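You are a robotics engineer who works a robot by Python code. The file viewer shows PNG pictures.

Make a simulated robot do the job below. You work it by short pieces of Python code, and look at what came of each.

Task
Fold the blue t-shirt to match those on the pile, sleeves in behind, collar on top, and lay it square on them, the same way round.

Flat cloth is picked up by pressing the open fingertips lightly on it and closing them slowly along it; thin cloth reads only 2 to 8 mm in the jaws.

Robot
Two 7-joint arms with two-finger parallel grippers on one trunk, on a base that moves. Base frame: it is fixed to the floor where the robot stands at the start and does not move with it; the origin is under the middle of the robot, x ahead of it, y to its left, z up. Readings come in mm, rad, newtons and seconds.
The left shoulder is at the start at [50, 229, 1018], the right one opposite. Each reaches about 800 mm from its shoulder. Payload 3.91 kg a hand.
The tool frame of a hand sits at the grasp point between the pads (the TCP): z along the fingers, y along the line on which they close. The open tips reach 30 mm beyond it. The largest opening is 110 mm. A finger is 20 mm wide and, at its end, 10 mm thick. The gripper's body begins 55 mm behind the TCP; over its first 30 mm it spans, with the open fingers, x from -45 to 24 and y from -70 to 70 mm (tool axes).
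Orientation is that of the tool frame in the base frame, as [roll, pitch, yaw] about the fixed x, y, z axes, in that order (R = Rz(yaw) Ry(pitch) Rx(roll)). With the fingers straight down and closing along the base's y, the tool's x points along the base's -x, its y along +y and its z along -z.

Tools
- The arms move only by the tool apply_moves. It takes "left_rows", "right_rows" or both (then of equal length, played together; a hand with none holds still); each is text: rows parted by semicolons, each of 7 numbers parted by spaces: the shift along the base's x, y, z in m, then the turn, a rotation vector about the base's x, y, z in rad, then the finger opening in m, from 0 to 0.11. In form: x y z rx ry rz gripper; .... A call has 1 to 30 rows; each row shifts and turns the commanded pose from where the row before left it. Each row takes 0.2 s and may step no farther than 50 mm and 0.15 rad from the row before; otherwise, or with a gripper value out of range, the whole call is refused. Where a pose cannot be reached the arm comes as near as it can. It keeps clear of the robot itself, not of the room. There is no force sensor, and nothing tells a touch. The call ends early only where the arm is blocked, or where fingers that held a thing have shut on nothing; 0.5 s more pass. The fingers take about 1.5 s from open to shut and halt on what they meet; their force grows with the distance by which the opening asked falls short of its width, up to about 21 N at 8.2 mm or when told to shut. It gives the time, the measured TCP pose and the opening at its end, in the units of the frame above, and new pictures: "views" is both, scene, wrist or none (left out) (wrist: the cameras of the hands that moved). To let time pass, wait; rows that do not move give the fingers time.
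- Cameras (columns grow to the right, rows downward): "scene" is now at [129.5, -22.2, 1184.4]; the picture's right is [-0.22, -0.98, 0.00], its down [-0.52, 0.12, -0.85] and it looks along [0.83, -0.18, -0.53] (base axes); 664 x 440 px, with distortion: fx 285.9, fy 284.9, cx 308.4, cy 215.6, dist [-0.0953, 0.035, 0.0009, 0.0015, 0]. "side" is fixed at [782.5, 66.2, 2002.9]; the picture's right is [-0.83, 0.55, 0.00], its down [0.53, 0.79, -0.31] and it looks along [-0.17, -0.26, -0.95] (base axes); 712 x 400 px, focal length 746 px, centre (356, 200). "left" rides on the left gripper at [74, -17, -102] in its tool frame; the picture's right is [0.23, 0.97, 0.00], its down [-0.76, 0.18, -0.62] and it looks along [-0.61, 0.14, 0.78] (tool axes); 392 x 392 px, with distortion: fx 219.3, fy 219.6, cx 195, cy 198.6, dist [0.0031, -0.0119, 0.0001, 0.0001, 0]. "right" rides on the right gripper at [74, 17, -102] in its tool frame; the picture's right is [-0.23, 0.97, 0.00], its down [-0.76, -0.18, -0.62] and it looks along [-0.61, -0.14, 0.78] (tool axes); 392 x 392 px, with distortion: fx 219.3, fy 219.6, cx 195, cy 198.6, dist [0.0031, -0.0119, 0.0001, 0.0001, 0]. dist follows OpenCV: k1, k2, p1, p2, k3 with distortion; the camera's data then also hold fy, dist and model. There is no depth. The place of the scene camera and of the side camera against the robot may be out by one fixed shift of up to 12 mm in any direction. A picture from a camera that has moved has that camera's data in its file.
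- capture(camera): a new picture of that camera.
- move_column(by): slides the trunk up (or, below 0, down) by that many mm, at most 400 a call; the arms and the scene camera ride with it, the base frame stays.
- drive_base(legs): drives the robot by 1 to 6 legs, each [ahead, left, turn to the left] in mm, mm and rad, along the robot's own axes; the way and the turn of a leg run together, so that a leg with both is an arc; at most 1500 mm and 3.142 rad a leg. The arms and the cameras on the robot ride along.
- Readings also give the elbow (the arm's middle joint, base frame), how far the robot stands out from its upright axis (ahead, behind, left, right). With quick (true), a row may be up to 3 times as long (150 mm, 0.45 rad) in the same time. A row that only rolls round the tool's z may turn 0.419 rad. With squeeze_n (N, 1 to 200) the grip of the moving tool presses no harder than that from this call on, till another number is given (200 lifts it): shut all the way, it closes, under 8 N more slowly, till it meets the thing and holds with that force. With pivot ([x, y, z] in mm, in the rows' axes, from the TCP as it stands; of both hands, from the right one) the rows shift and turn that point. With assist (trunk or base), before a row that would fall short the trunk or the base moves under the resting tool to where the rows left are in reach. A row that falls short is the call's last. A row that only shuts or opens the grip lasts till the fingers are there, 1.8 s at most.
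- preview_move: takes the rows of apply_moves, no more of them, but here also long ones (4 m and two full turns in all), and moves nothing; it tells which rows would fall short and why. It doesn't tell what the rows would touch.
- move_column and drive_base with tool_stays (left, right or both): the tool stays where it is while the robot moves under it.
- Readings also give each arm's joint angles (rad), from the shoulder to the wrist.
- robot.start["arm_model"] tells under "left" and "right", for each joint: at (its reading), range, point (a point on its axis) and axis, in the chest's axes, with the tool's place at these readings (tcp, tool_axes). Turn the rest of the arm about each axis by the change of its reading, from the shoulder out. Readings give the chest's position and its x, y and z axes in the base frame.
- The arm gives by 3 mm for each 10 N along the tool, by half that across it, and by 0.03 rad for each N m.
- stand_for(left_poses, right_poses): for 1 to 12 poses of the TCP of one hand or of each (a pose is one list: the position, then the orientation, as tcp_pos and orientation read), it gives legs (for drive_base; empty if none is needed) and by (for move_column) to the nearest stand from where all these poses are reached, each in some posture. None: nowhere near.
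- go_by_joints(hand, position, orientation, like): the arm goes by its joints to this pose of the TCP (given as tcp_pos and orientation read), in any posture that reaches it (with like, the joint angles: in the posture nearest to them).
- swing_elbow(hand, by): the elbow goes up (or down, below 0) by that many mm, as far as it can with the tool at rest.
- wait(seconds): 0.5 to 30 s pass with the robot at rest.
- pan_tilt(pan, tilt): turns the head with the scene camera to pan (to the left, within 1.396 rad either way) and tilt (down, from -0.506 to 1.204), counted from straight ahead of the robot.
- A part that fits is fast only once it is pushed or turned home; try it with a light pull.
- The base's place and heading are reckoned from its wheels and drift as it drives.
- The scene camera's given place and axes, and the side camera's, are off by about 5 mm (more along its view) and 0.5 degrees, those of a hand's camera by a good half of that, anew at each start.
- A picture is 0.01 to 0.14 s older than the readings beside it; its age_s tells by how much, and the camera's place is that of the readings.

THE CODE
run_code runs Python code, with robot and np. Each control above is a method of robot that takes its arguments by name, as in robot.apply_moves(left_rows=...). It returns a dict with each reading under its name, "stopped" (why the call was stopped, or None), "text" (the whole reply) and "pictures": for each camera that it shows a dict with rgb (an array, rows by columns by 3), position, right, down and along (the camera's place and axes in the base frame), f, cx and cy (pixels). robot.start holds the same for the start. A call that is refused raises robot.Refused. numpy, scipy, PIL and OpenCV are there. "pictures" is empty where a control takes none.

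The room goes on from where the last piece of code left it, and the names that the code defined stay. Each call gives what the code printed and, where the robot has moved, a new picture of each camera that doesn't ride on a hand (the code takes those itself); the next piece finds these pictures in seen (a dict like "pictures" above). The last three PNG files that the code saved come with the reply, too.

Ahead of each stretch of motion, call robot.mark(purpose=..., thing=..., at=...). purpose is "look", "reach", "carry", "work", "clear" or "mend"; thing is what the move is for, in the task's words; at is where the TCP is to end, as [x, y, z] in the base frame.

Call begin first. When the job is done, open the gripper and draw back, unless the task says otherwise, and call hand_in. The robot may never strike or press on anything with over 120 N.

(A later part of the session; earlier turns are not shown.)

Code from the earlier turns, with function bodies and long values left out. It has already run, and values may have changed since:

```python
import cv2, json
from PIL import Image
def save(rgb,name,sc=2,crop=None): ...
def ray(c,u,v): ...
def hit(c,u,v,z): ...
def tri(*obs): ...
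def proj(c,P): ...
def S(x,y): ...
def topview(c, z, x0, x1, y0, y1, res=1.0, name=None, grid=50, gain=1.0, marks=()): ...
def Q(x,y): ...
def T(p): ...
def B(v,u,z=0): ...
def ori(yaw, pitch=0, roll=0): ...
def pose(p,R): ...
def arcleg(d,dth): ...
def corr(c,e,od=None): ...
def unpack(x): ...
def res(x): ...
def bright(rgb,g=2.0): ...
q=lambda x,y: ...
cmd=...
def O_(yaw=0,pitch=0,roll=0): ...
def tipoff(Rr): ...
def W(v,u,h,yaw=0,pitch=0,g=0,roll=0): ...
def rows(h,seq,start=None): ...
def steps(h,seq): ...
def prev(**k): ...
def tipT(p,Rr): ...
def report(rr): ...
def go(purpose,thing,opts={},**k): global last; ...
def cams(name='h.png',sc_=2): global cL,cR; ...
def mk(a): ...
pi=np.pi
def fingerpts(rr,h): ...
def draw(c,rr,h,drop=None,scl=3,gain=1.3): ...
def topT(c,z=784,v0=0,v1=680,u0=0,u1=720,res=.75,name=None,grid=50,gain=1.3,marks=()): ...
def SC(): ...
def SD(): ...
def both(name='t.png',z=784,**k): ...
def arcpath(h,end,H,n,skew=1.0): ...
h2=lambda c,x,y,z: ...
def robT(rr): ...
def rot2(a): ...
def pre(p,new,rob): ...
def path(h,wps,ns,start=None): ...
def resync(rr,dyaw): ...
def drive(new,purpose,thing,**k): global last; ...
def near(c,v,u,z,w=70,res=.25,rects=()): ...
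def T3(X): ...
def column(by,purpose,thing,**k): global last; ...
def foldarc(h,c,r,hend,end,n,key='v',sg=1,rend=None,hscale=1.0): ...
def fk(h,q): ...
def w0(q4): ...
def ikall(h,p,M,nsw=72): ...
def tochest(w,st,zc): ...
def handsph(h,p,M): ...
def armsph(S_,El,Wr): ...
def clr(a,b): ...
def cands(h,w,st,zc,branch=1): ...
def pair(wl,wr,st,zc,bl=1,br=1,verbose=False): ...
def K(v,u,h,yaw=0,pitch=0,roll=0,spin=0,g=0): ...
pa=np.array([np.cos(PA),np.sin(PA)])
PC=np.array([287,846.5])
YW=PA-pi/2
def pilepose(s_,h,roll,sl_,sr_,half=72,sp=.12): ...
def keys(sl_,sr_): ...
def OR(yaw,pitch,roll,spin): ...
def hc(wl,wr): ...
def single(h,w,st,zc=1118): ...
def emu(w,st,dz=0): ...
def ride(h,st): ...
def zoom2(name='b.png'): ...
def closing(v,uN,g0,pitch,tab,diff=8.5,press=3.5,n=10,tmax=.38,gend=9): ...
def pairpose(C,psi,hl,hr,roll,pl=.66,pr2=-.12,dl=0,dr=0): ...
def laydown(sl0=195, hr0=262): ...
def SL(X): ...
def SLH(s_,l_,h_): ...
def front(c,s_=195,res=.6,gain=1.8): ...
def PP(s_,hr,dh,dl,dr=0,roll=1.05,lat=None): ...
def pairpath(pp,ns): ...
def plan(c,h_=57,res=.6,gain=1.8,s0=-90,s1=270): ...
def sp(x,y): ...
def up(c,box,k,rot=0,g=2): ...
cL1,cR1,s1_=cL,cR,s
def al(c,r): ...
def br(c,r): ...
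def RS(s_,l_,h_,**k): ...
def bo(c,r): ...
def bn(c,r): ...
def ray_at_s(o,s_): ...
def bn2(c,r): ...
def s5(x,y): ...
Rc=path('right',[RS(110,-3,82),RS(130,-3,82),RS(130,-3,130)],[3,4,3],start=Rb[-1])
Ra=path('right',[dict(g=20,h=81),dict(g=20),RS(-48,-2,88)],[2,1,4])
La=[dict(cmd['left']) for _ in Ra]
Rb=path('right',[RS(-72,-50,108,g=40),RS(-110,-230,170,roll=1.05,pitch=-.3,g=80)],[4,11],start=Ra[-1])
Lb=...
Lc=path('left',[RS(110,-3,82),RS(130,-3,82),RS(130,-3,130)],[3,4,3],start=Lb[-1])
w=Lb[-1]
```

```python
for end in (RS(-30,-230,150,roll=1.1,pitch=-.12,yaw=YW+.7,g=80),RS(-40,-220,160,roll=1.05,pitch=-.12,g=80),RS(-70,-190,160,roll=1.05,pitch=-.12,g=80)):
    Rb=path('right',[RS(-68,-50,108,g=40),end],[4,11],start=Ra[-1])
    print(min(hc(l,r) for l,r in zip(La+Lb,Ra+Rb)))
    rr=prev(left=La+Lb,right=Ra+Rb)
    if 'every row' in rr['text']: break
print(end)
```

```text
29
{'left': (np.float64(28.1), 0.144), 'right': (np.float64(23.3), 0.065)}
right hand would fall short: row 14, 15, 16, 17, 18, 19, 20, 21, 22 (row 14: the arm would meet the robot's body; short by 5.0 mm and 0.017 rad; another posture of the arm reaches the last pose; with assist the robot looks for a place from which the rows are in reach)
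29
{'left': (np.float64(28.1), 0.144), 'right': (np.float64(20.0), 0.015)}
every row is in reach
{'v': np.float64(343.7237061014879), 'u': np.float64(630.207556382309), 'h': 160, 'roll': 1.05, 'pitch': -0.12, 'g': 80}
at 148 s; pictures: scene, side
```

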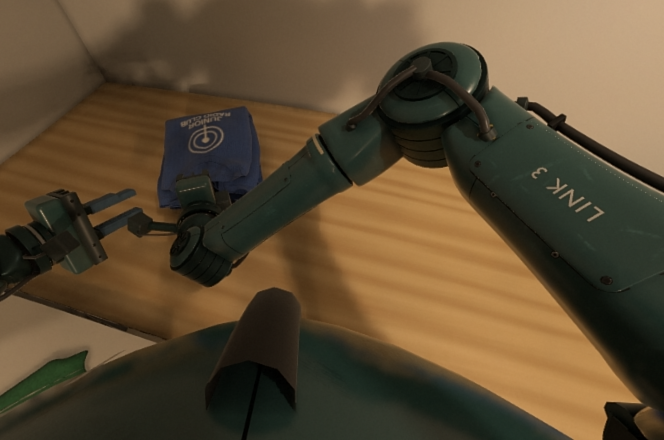

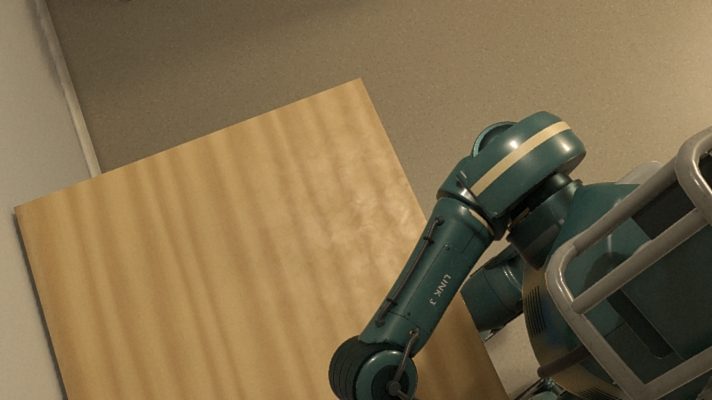

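```python
Ra=path('right',[dict(g=20,h=81),dict(g=20),RS(-58,-3,90)],[2,1,5])
print([hc(cmd['left'],w) for w in Ra])
go('clear','collar of the blue t-shirt',right=Ra)
cams();s=SC()
Image.fromarray(up(cL,(105,0,295,190),5,-1)).save('a.png');Image.fromarray(up(cR,(75,0,285,220),5,1)).save('b.png');save(bright(s['rgb'],1.5),'s.png',5,(130,80,290,230))
```

```text
[41, 41, 41, 40, 37, 34, 30, 29]
t 150.7 stopped None chest [387.0, 108.4, 1120.0]
left tip [192.5 929.  100.5] err [ 0.1 -0.2 -0.5] rot err 0.001 grip 23.8 q [-0.899, 1.218, 0.387, 2.3, -2.489, 0.14, -0.871] elbow [344.9, 630.0, 1043.0]
right tip [236.2 819.6  91.1] err [0.6 0.1 1.1] rot err 0.004 grip 20.4 q [1.587, -0.3, -2.155, 1.751, -2.855, 1.527, 0.642] elbow [733.9, 3.8, 1113.1]
at 151 s; pictures: scene, side, a.png, b.png, s.png
```

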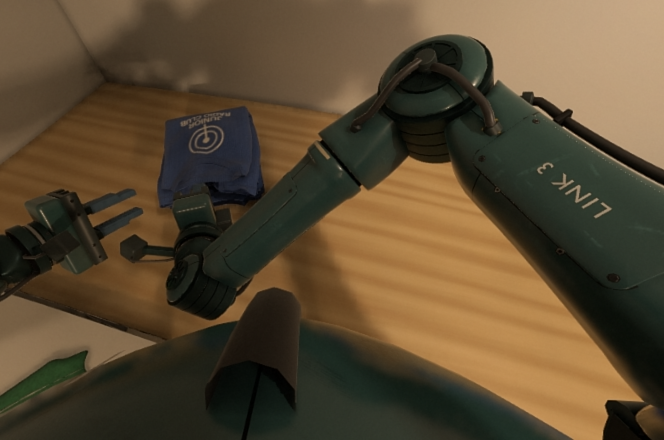

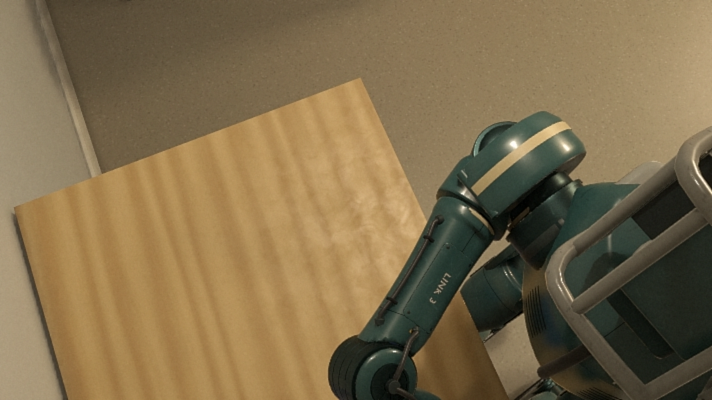

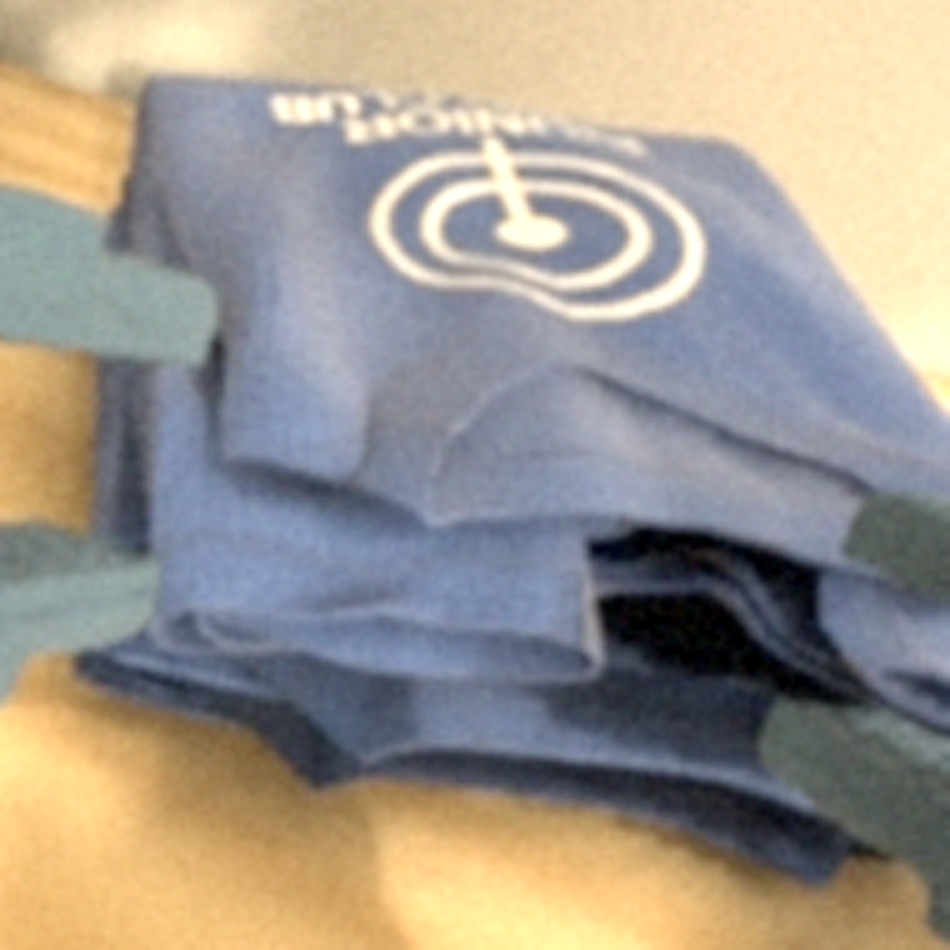

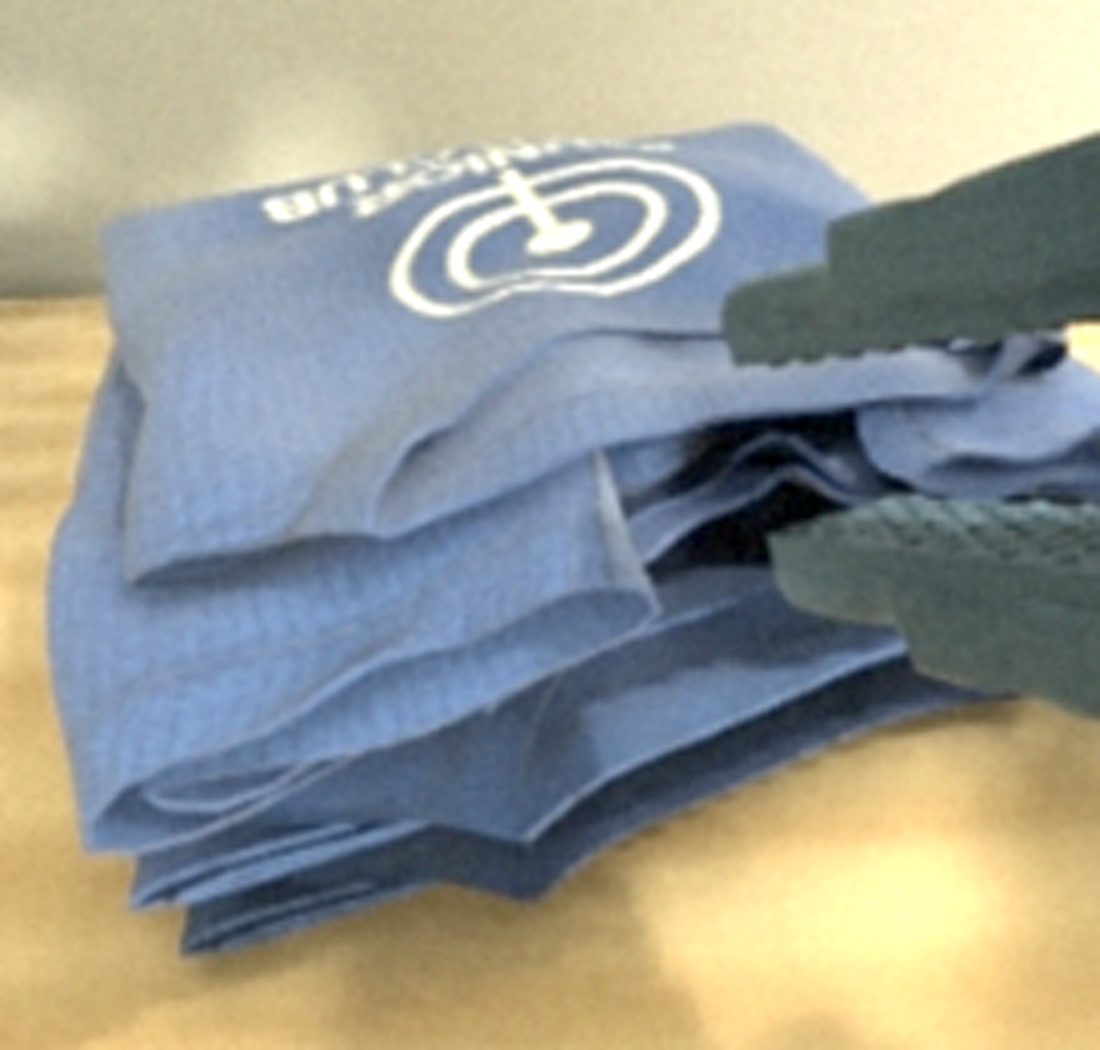

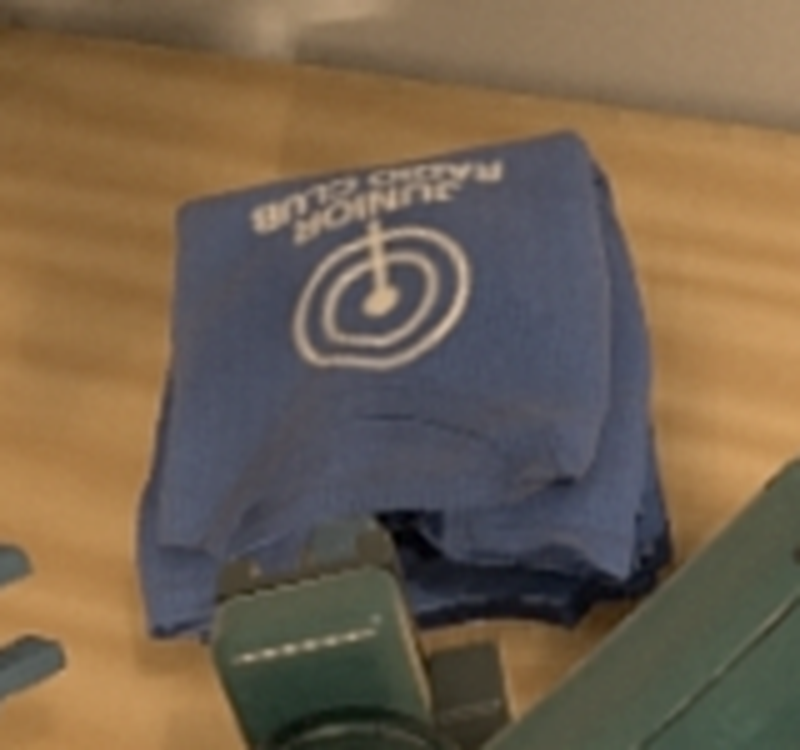

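```python
Rb=path('right',[RS(-72,-50,108,g=40),RS(-40,-220,160,roll=1.05,pitch=-.12,g=80)],[4,11])
Lb=path('left',[RS(-42,112,128,roll=1.0,pitch=.55,spin=pi+.3,g=35),RS(25,70,146,roll=.8,spin=pi+1.0,pitch=.28,g=58),RS(104,-3,116,roll=.6,spin=1.5*pi,pitch=.06,g=75)],[4,6,5])
print([hc(l,r) for l,r in zip(Lb,Rb)])
rr=prev(left=Lb,right=Rb)
if 'every row' in rr['text']:
    go('mend','folded blue t-shirt, slide it square on the pile',left=Lb,right=Rb)
    cams();s=SC();save(bright(s['rgb'],1.5),'s.png',5,(130,80,290,230));save(bright(cL['rgb'],1.8),'a.png',2.5)
```

```text
[43, 58, 73, 88, 101, 105, 110, 116, 123, 132, 142, 151, 152, 151, 151]
{'left': (np.float64(27.5), 0.144), 'right': (np.float64(20.1), 0.015)}
every row is in reach
t 154.1 stopped None chest [386.9, 108.4, 1117.9]
left tip [382.4 887.4 115.9] err [-0.3 -0.5 -0.2] rot err 0.007 grip 74.8 q [0.885, 0.522, -0.71, 1.717, -2.611, 1.628, 0.848] elbow [641.9, 493.0, 955.0]
right tip [344.4 629.7 161. ] err [ 0.5 -0.6  0.8] rot err 0.007 grip 80.0 q [1.97, 0.447, -2.239, 2.244, -2.81, 1.112, 0.527] elbow [722.1, -225.0, 1217.9]
at 154 s; pictures: scene, side, h.png, s.png, a.png
```

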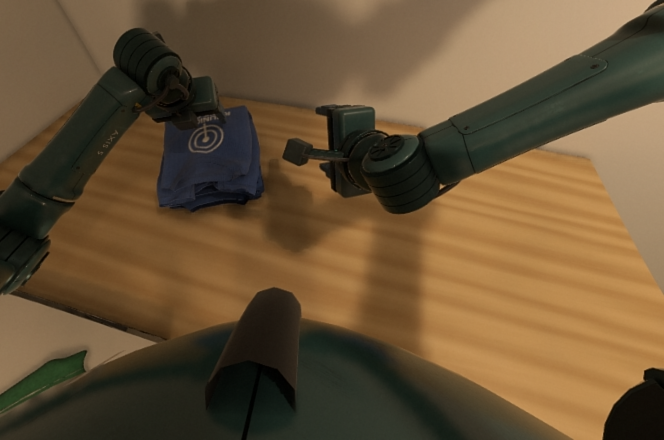

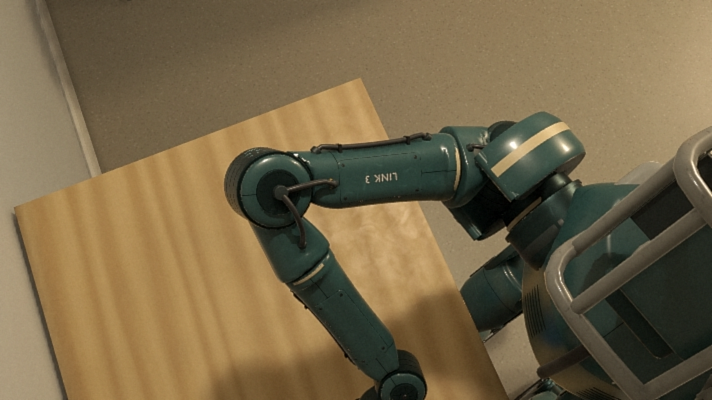

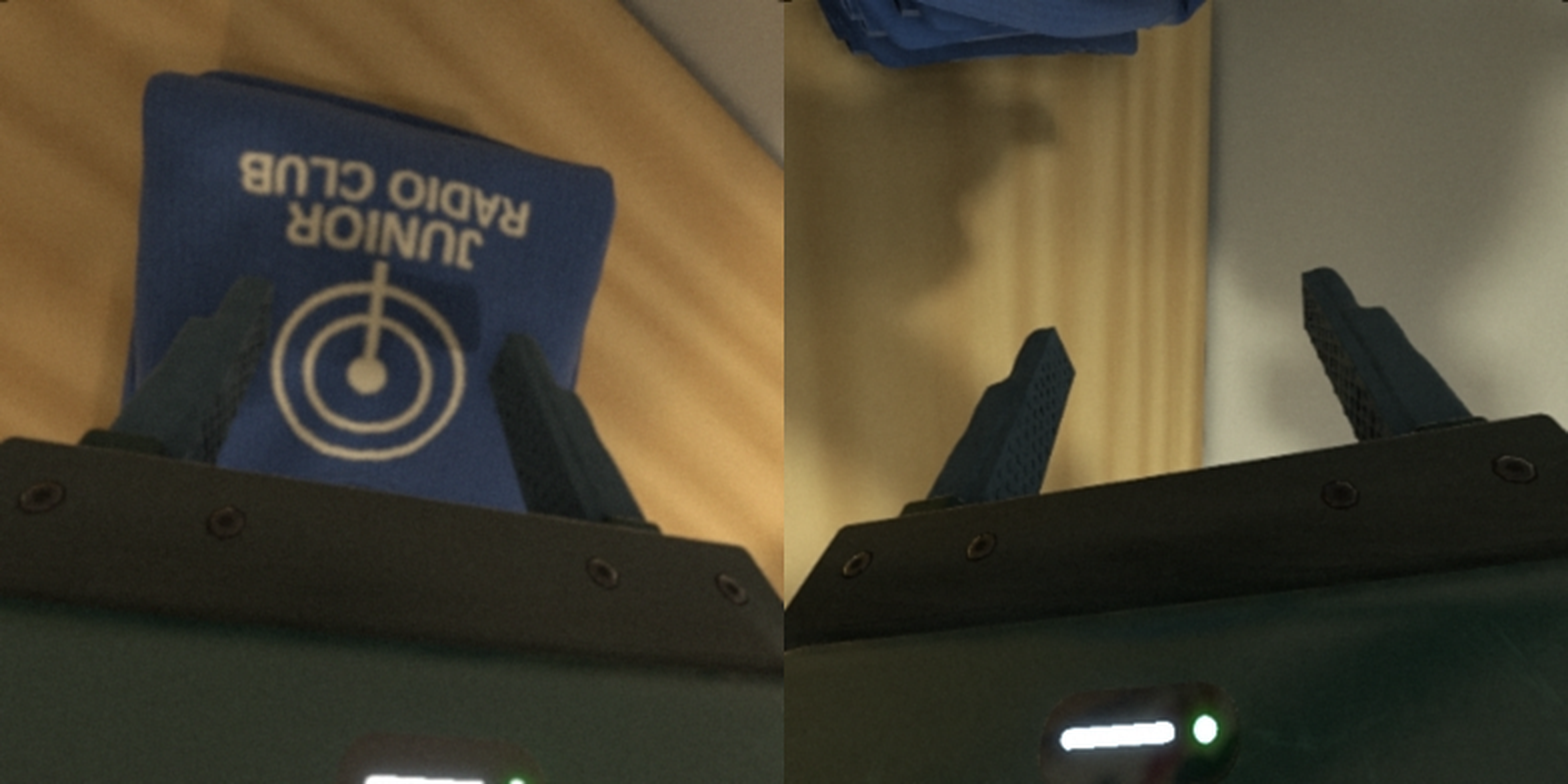

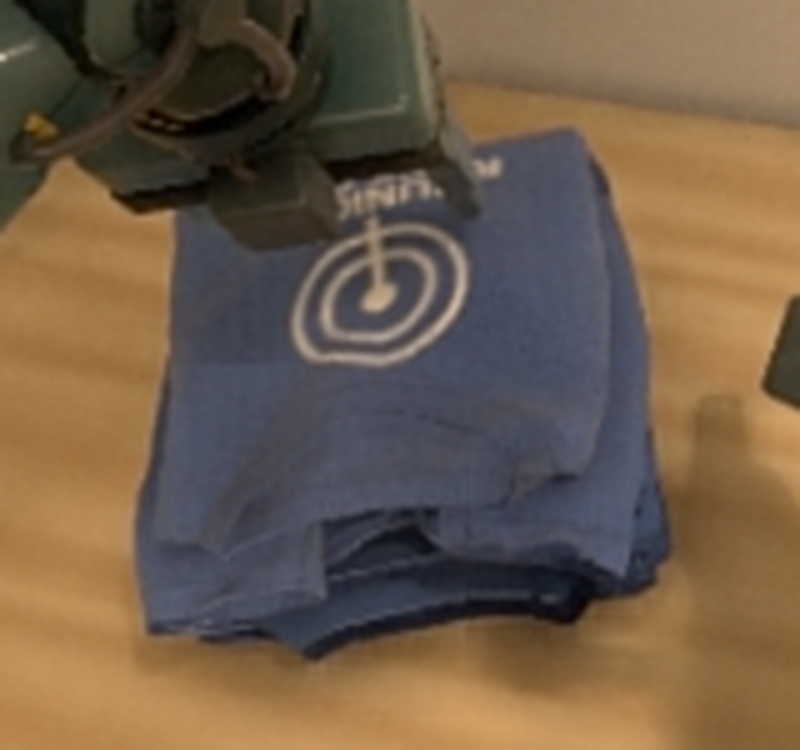

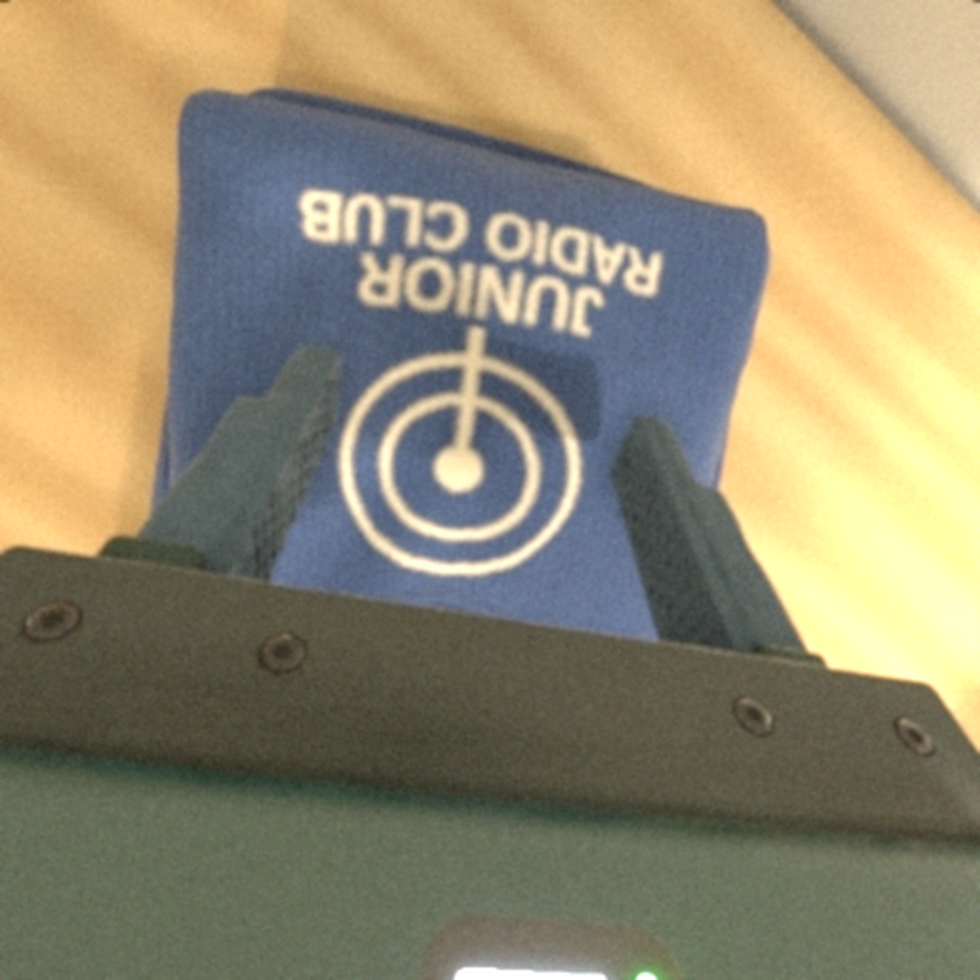

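```python
print(cmd['left']['a'],cmd['right']['a'])
cams();s=SC();cT=cL
def lt(x,y): return (cT,x/2.5,y/2.5)
def lo(c,r): return (cL1,105+r/5,(949-c)/5)
for n,o in (('print',[lt(456,470),s5(378,297)]),('ringL',[lt(345,455),s5(294,325)]),('ringR',[lt(577,470),s5(467,262)]),('stemtop',[lt(478,328),s5(373,219)]),('R',[lt(660,258),s5(500,160)]),('farR',[lt(762,215),s5(575,128)])):
    x=tri(*o);print(n,SL(x[0]),[float(k) for k in x[1]])
Image.fromarray(np.hstack([plan(cT,80),plan(cT,48),plan(s,64)])).save('c.png')
print(SL(cT['position']))
```

```text
[382.524 887.733 116.     -1.134   0.06    0.6     4.712  75.   ] [343.724 630.208 160.     -1.134  -0.12    1.05    0.     80.   ]
print [93.4 -1.  88.9] [1.2, 1.2]
ringL [92.6 35.8 81. ] [1.3, 1.3]
ringR [ 99.6 -39.7  96.4] [1.6, 1.6]
stemtop [138.7   0.2  95.6] [1.6, 1.6]
R [172.1 -55.3  95.8] [2.4, 2.4]
farR [194.6 -89.8  93.9] [3.0, 3.0]
[ 97.7  20.7 270.9]
at 154 s; pictures: h.png, c.png
```

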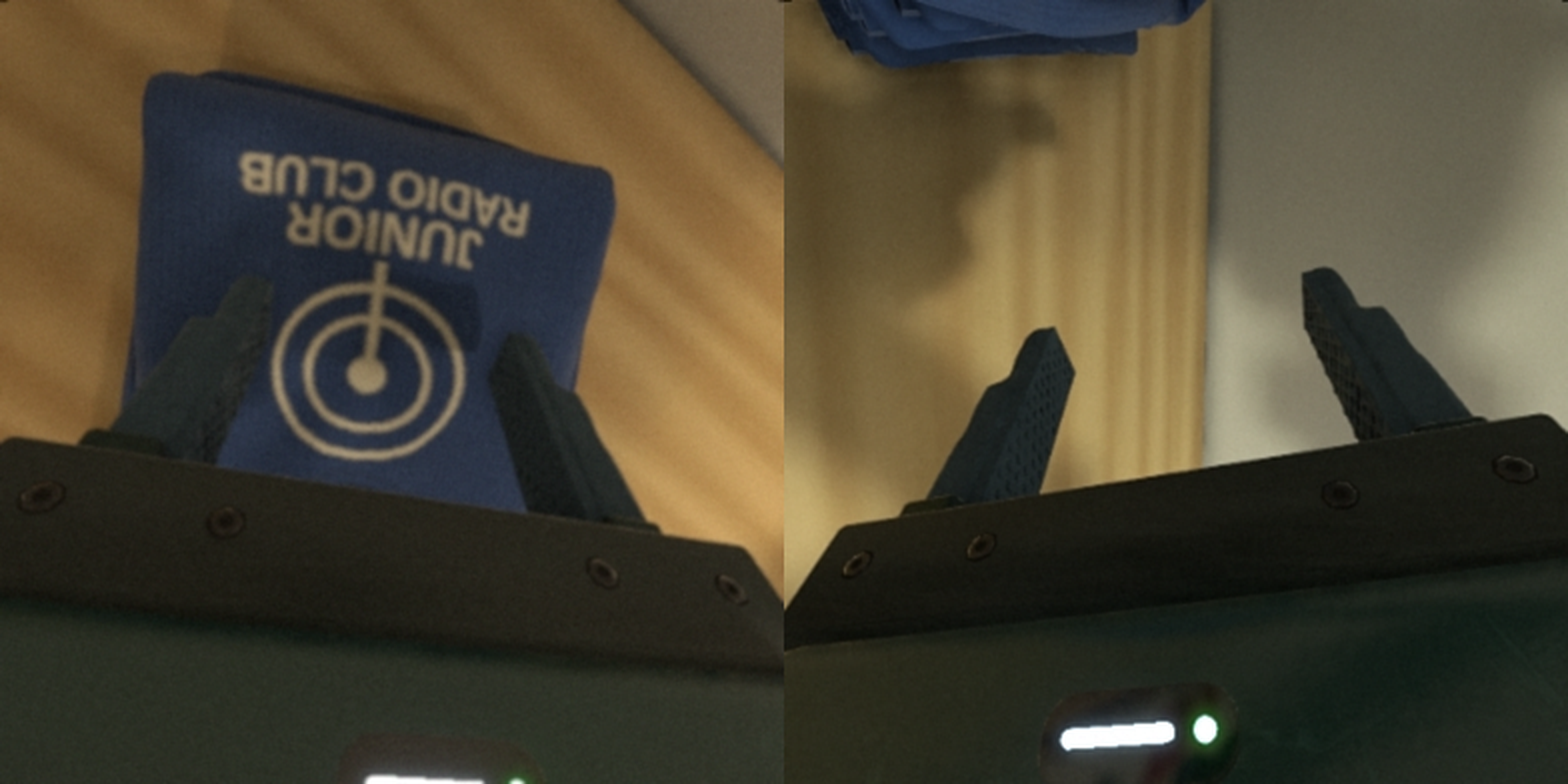

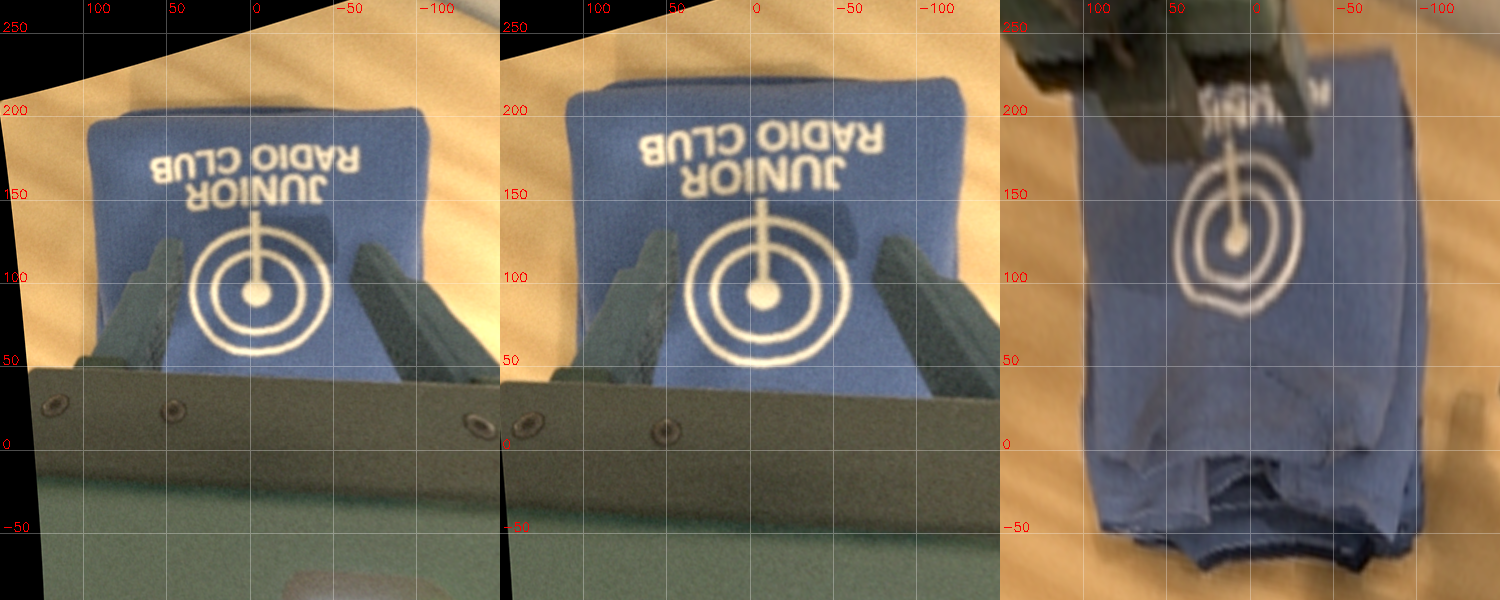

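```python
Lc=path('left',[RS(108,-3,88,pitch=.11),RS(108,-3,78)],[3,2])
Lc+=path('left',[RS(128,-3,78)],[5],start=Lc[-1])
print(steps('left',Lc),[SL(Lc[-1]['p']+Lc[-1]['R'].apply([-10,y,30])) for y in (-42,42)])
go('mend','folded blue t-shirt, slide it square on the pile',left=Lc)
cams();s=SC();save(bright(s['rgb'],1.5),'s.png',5,(130,80,290,230))
Image.fromarray(np.hstack([plan(cL,80),plan(cL,48),plan(s,64)])).save('c.png')
```

```text
(np.float64(11.4), 0.017) [array([130.6,  38.7,  74.2]), array([125.4, -44.8,  81.8])]
t 156.4 stopped None chest [386.9, 108.4, 1117.8]
left tip [404.5 897.7  78. ] err [ 0.  -0.2 -0.1] rot err 0.005 grip 74.8 q [0.843, 0.518, -0.709, 1.597, -2.599, 1.454, 0.782] elbow [634.9, 491.8, 946.0]
right tip [344.3 629.9 160.9] err [ 0.4 -0.4  0.7] rot err 0.007 grip 80.0 q [1.97, 0.445, -2.238, 2.246, -2.81, 1.115, 0.529] elbow [721.9, -224.0, 1217.9]
at 157 s; pictures: scene, side, h.png, s.png, c.png
```

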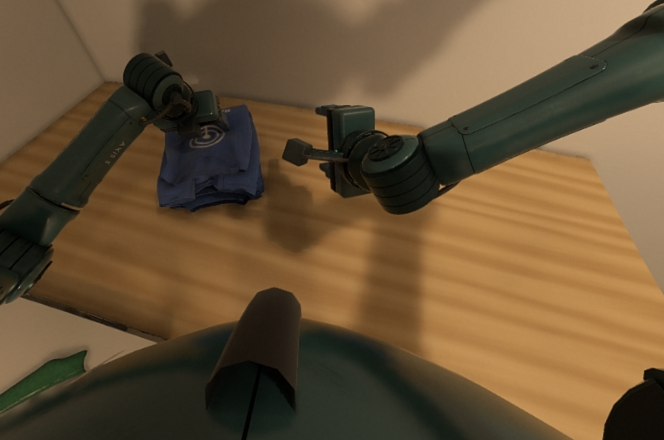

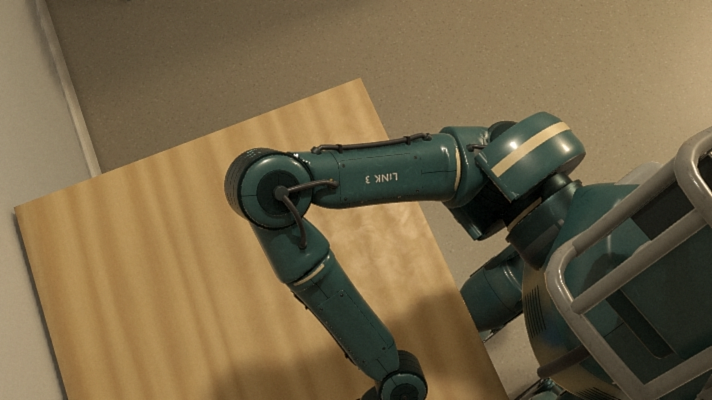

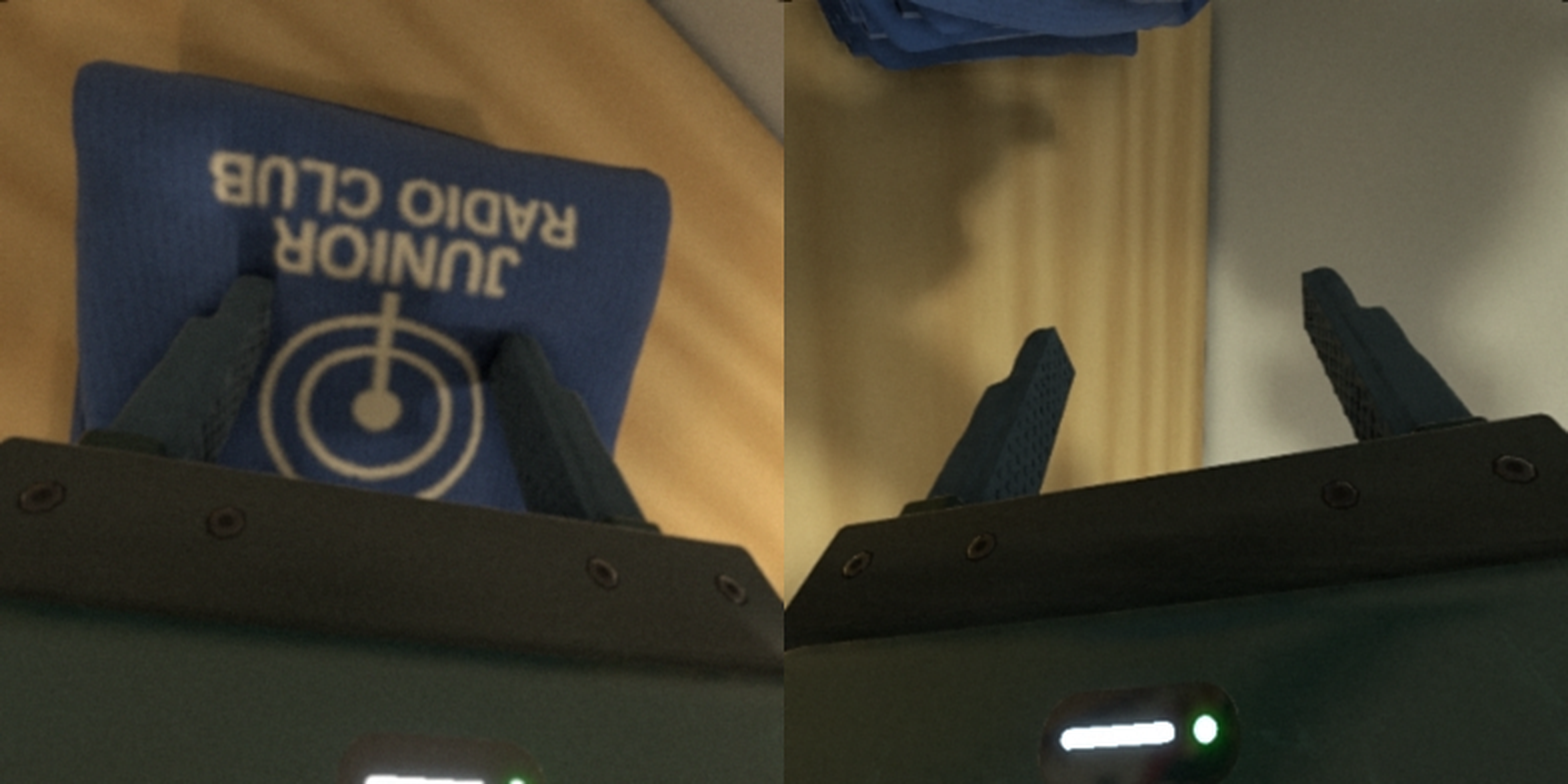

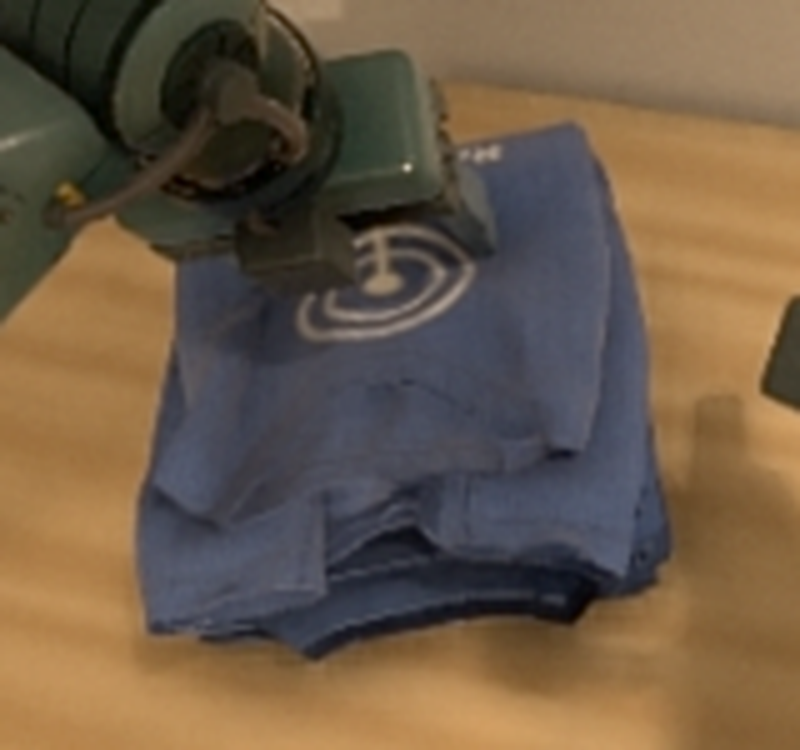

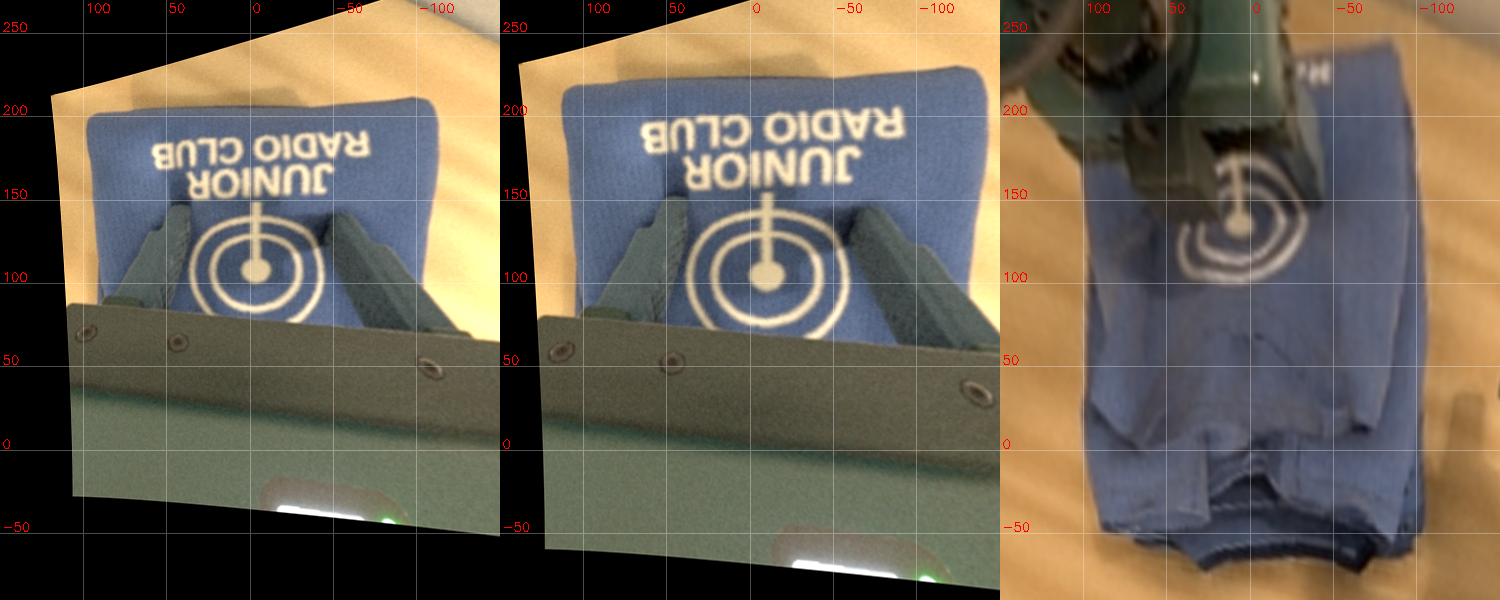

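```python
s_prev,cR_prev=s,cR
Lc=path('left',[RS(128,-3,72,pitch=.09)],[2]);Lc+=path('left',[RS(140,-3,72)],[4],start=Lc[-1])
go('mend','folded blue t-shirt, slide it square on the pile',left=Lc)
cams();s=SC()
def cr5(c): return cv2.resize(bright(c['rgb'],1.5)[80:230,130:290],None,fx=5,fy=5,interpolation=cv2.INTER_CUBIC)
Image.fromarray(np.hstack([cr5(s_prev),cr5(s)])).save('s.png')
Image.fromarray(np.hstack([plan(cL,80),plan(s_prev,64),plan(s,64)])).save('c.png')
```

```text
t 159.1 stopped None chest [386.6, 108.3, 1117.8]
left tip [414.4 902.3  73.4] err [-0.8 -0.5  1.4] rot err 0.003 grip 74.8 q [0.866, 0.494, -0.723, 1.531, -2.615, 1.442, 0.773] elbow [642.0, 484.8, 948.1]
right tip [344.  629.8 161.1] err [ 0.1 -0.4  0.9] rot err 0.007 grip 80.0 q [1.97, 0.445, -2.238, 2.244, -2.81, 1.115, 0.529] elbow [721.9, -224.0, 1217.9]
at 160 s; pictures: scene, side, h.png, s.png, c.png
```

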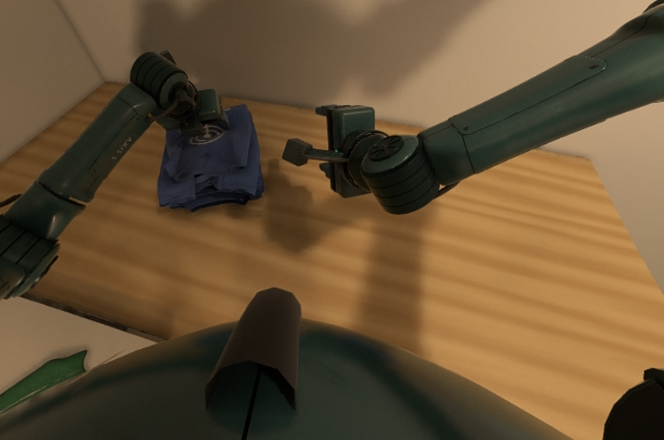

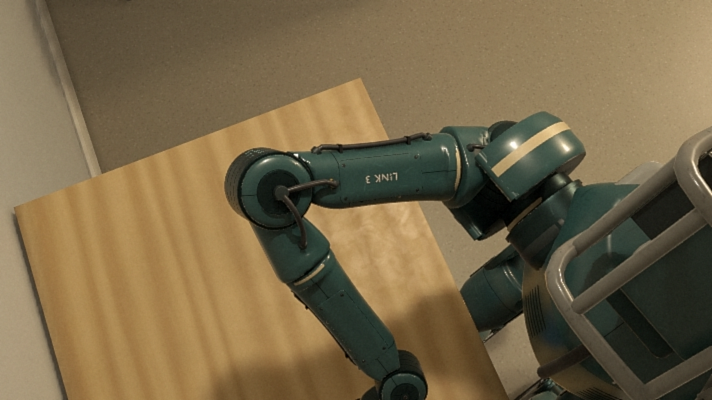

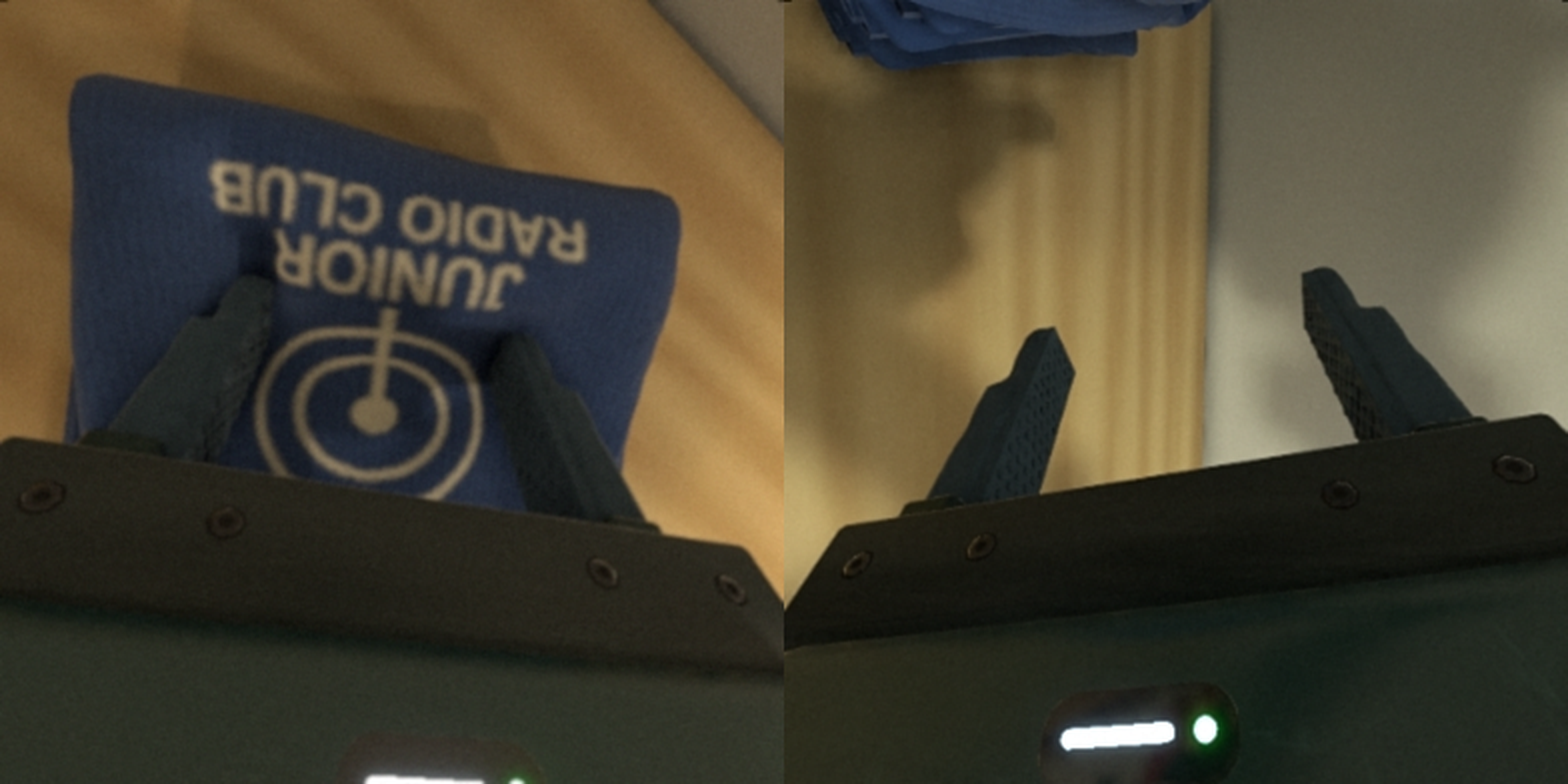

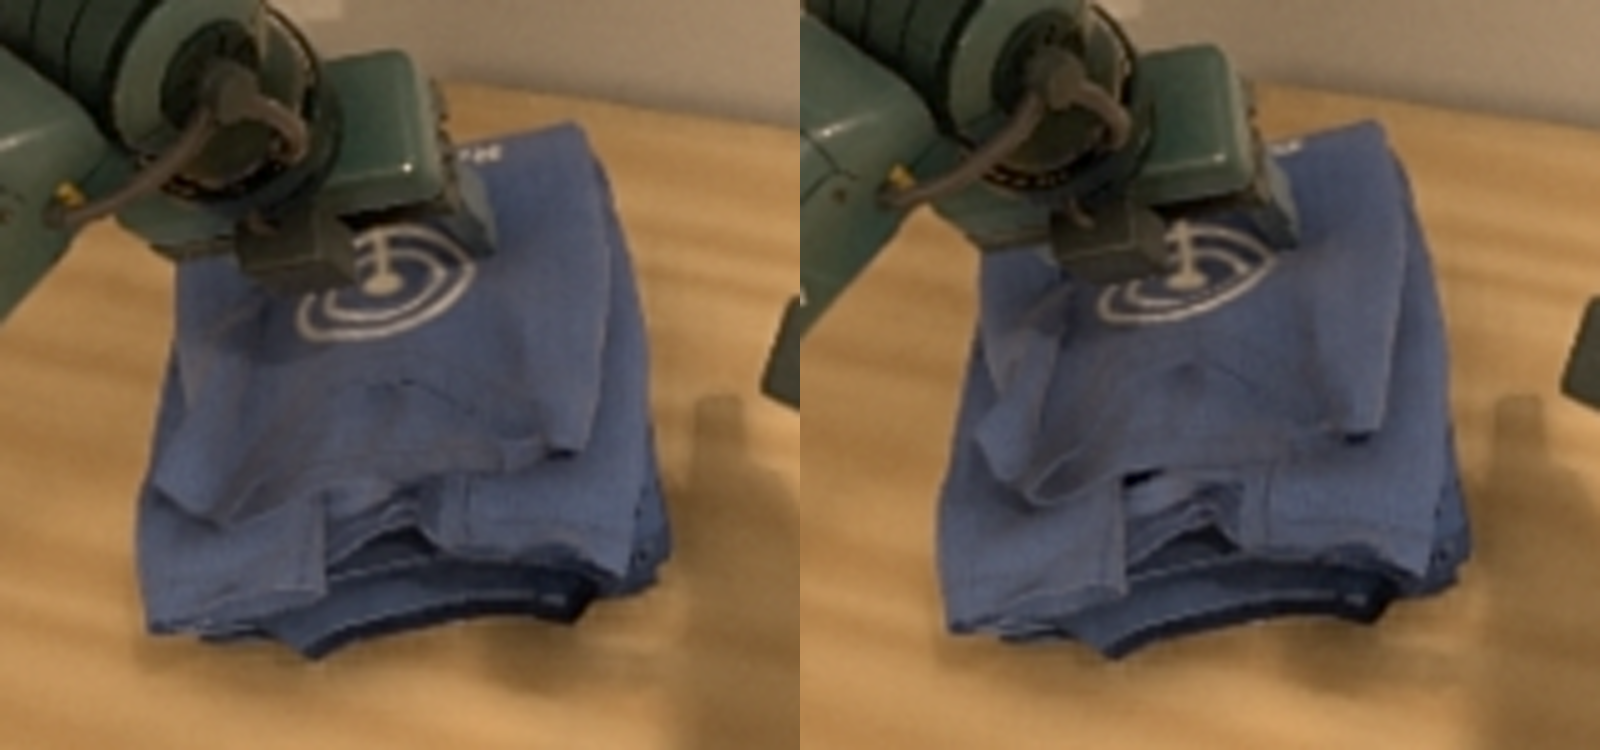

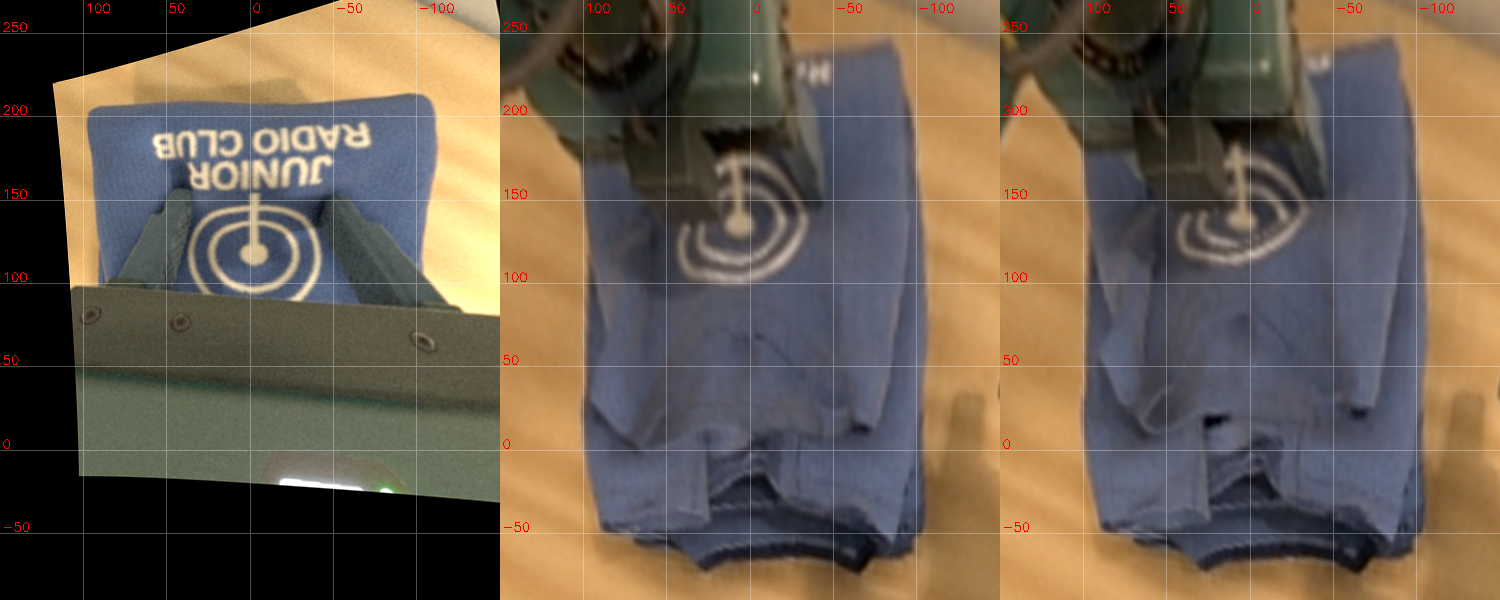

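```python
s_prev=s
Lc=path('left',[RS(98,-3,75)],[8])
go('mend','folded blue t-shirt, bring the collar half over the hem',left=Lc)
cams();s=SC()
Image.fromarray(np.hstack([cr5(s_prev),cr5(s)])).save('s.png')
Image.fromarray(np.hstack([plan(cL,80),plan(s_prev,64),plan(s,64)])).save('c.png')
```

```text
t 162.0 stopped None chest [387.0, 108.4, 1117.8]
left tip [377.8 885.7  74.8] err [ 0.6  0.3 -0.2] rot err 0.004 grip 74.8 q [0.794, 0.55, -0.721, 1.723, -2.627, 1.515, 0.857] elbow [623.0, 500.0, 938.1]
right tip [344.4 629.9 160.9] err [ 0.5 -0.4  0.7] rot err 0.007 grip 80.0 q [1.97, 0.445, -2.238, 2.246, -2.81, 1.115, 0.529] elbow [721.9, -224.0, 1217.9]
at 163 s; pictures: scene, side, h.png, s.png, c.png
```

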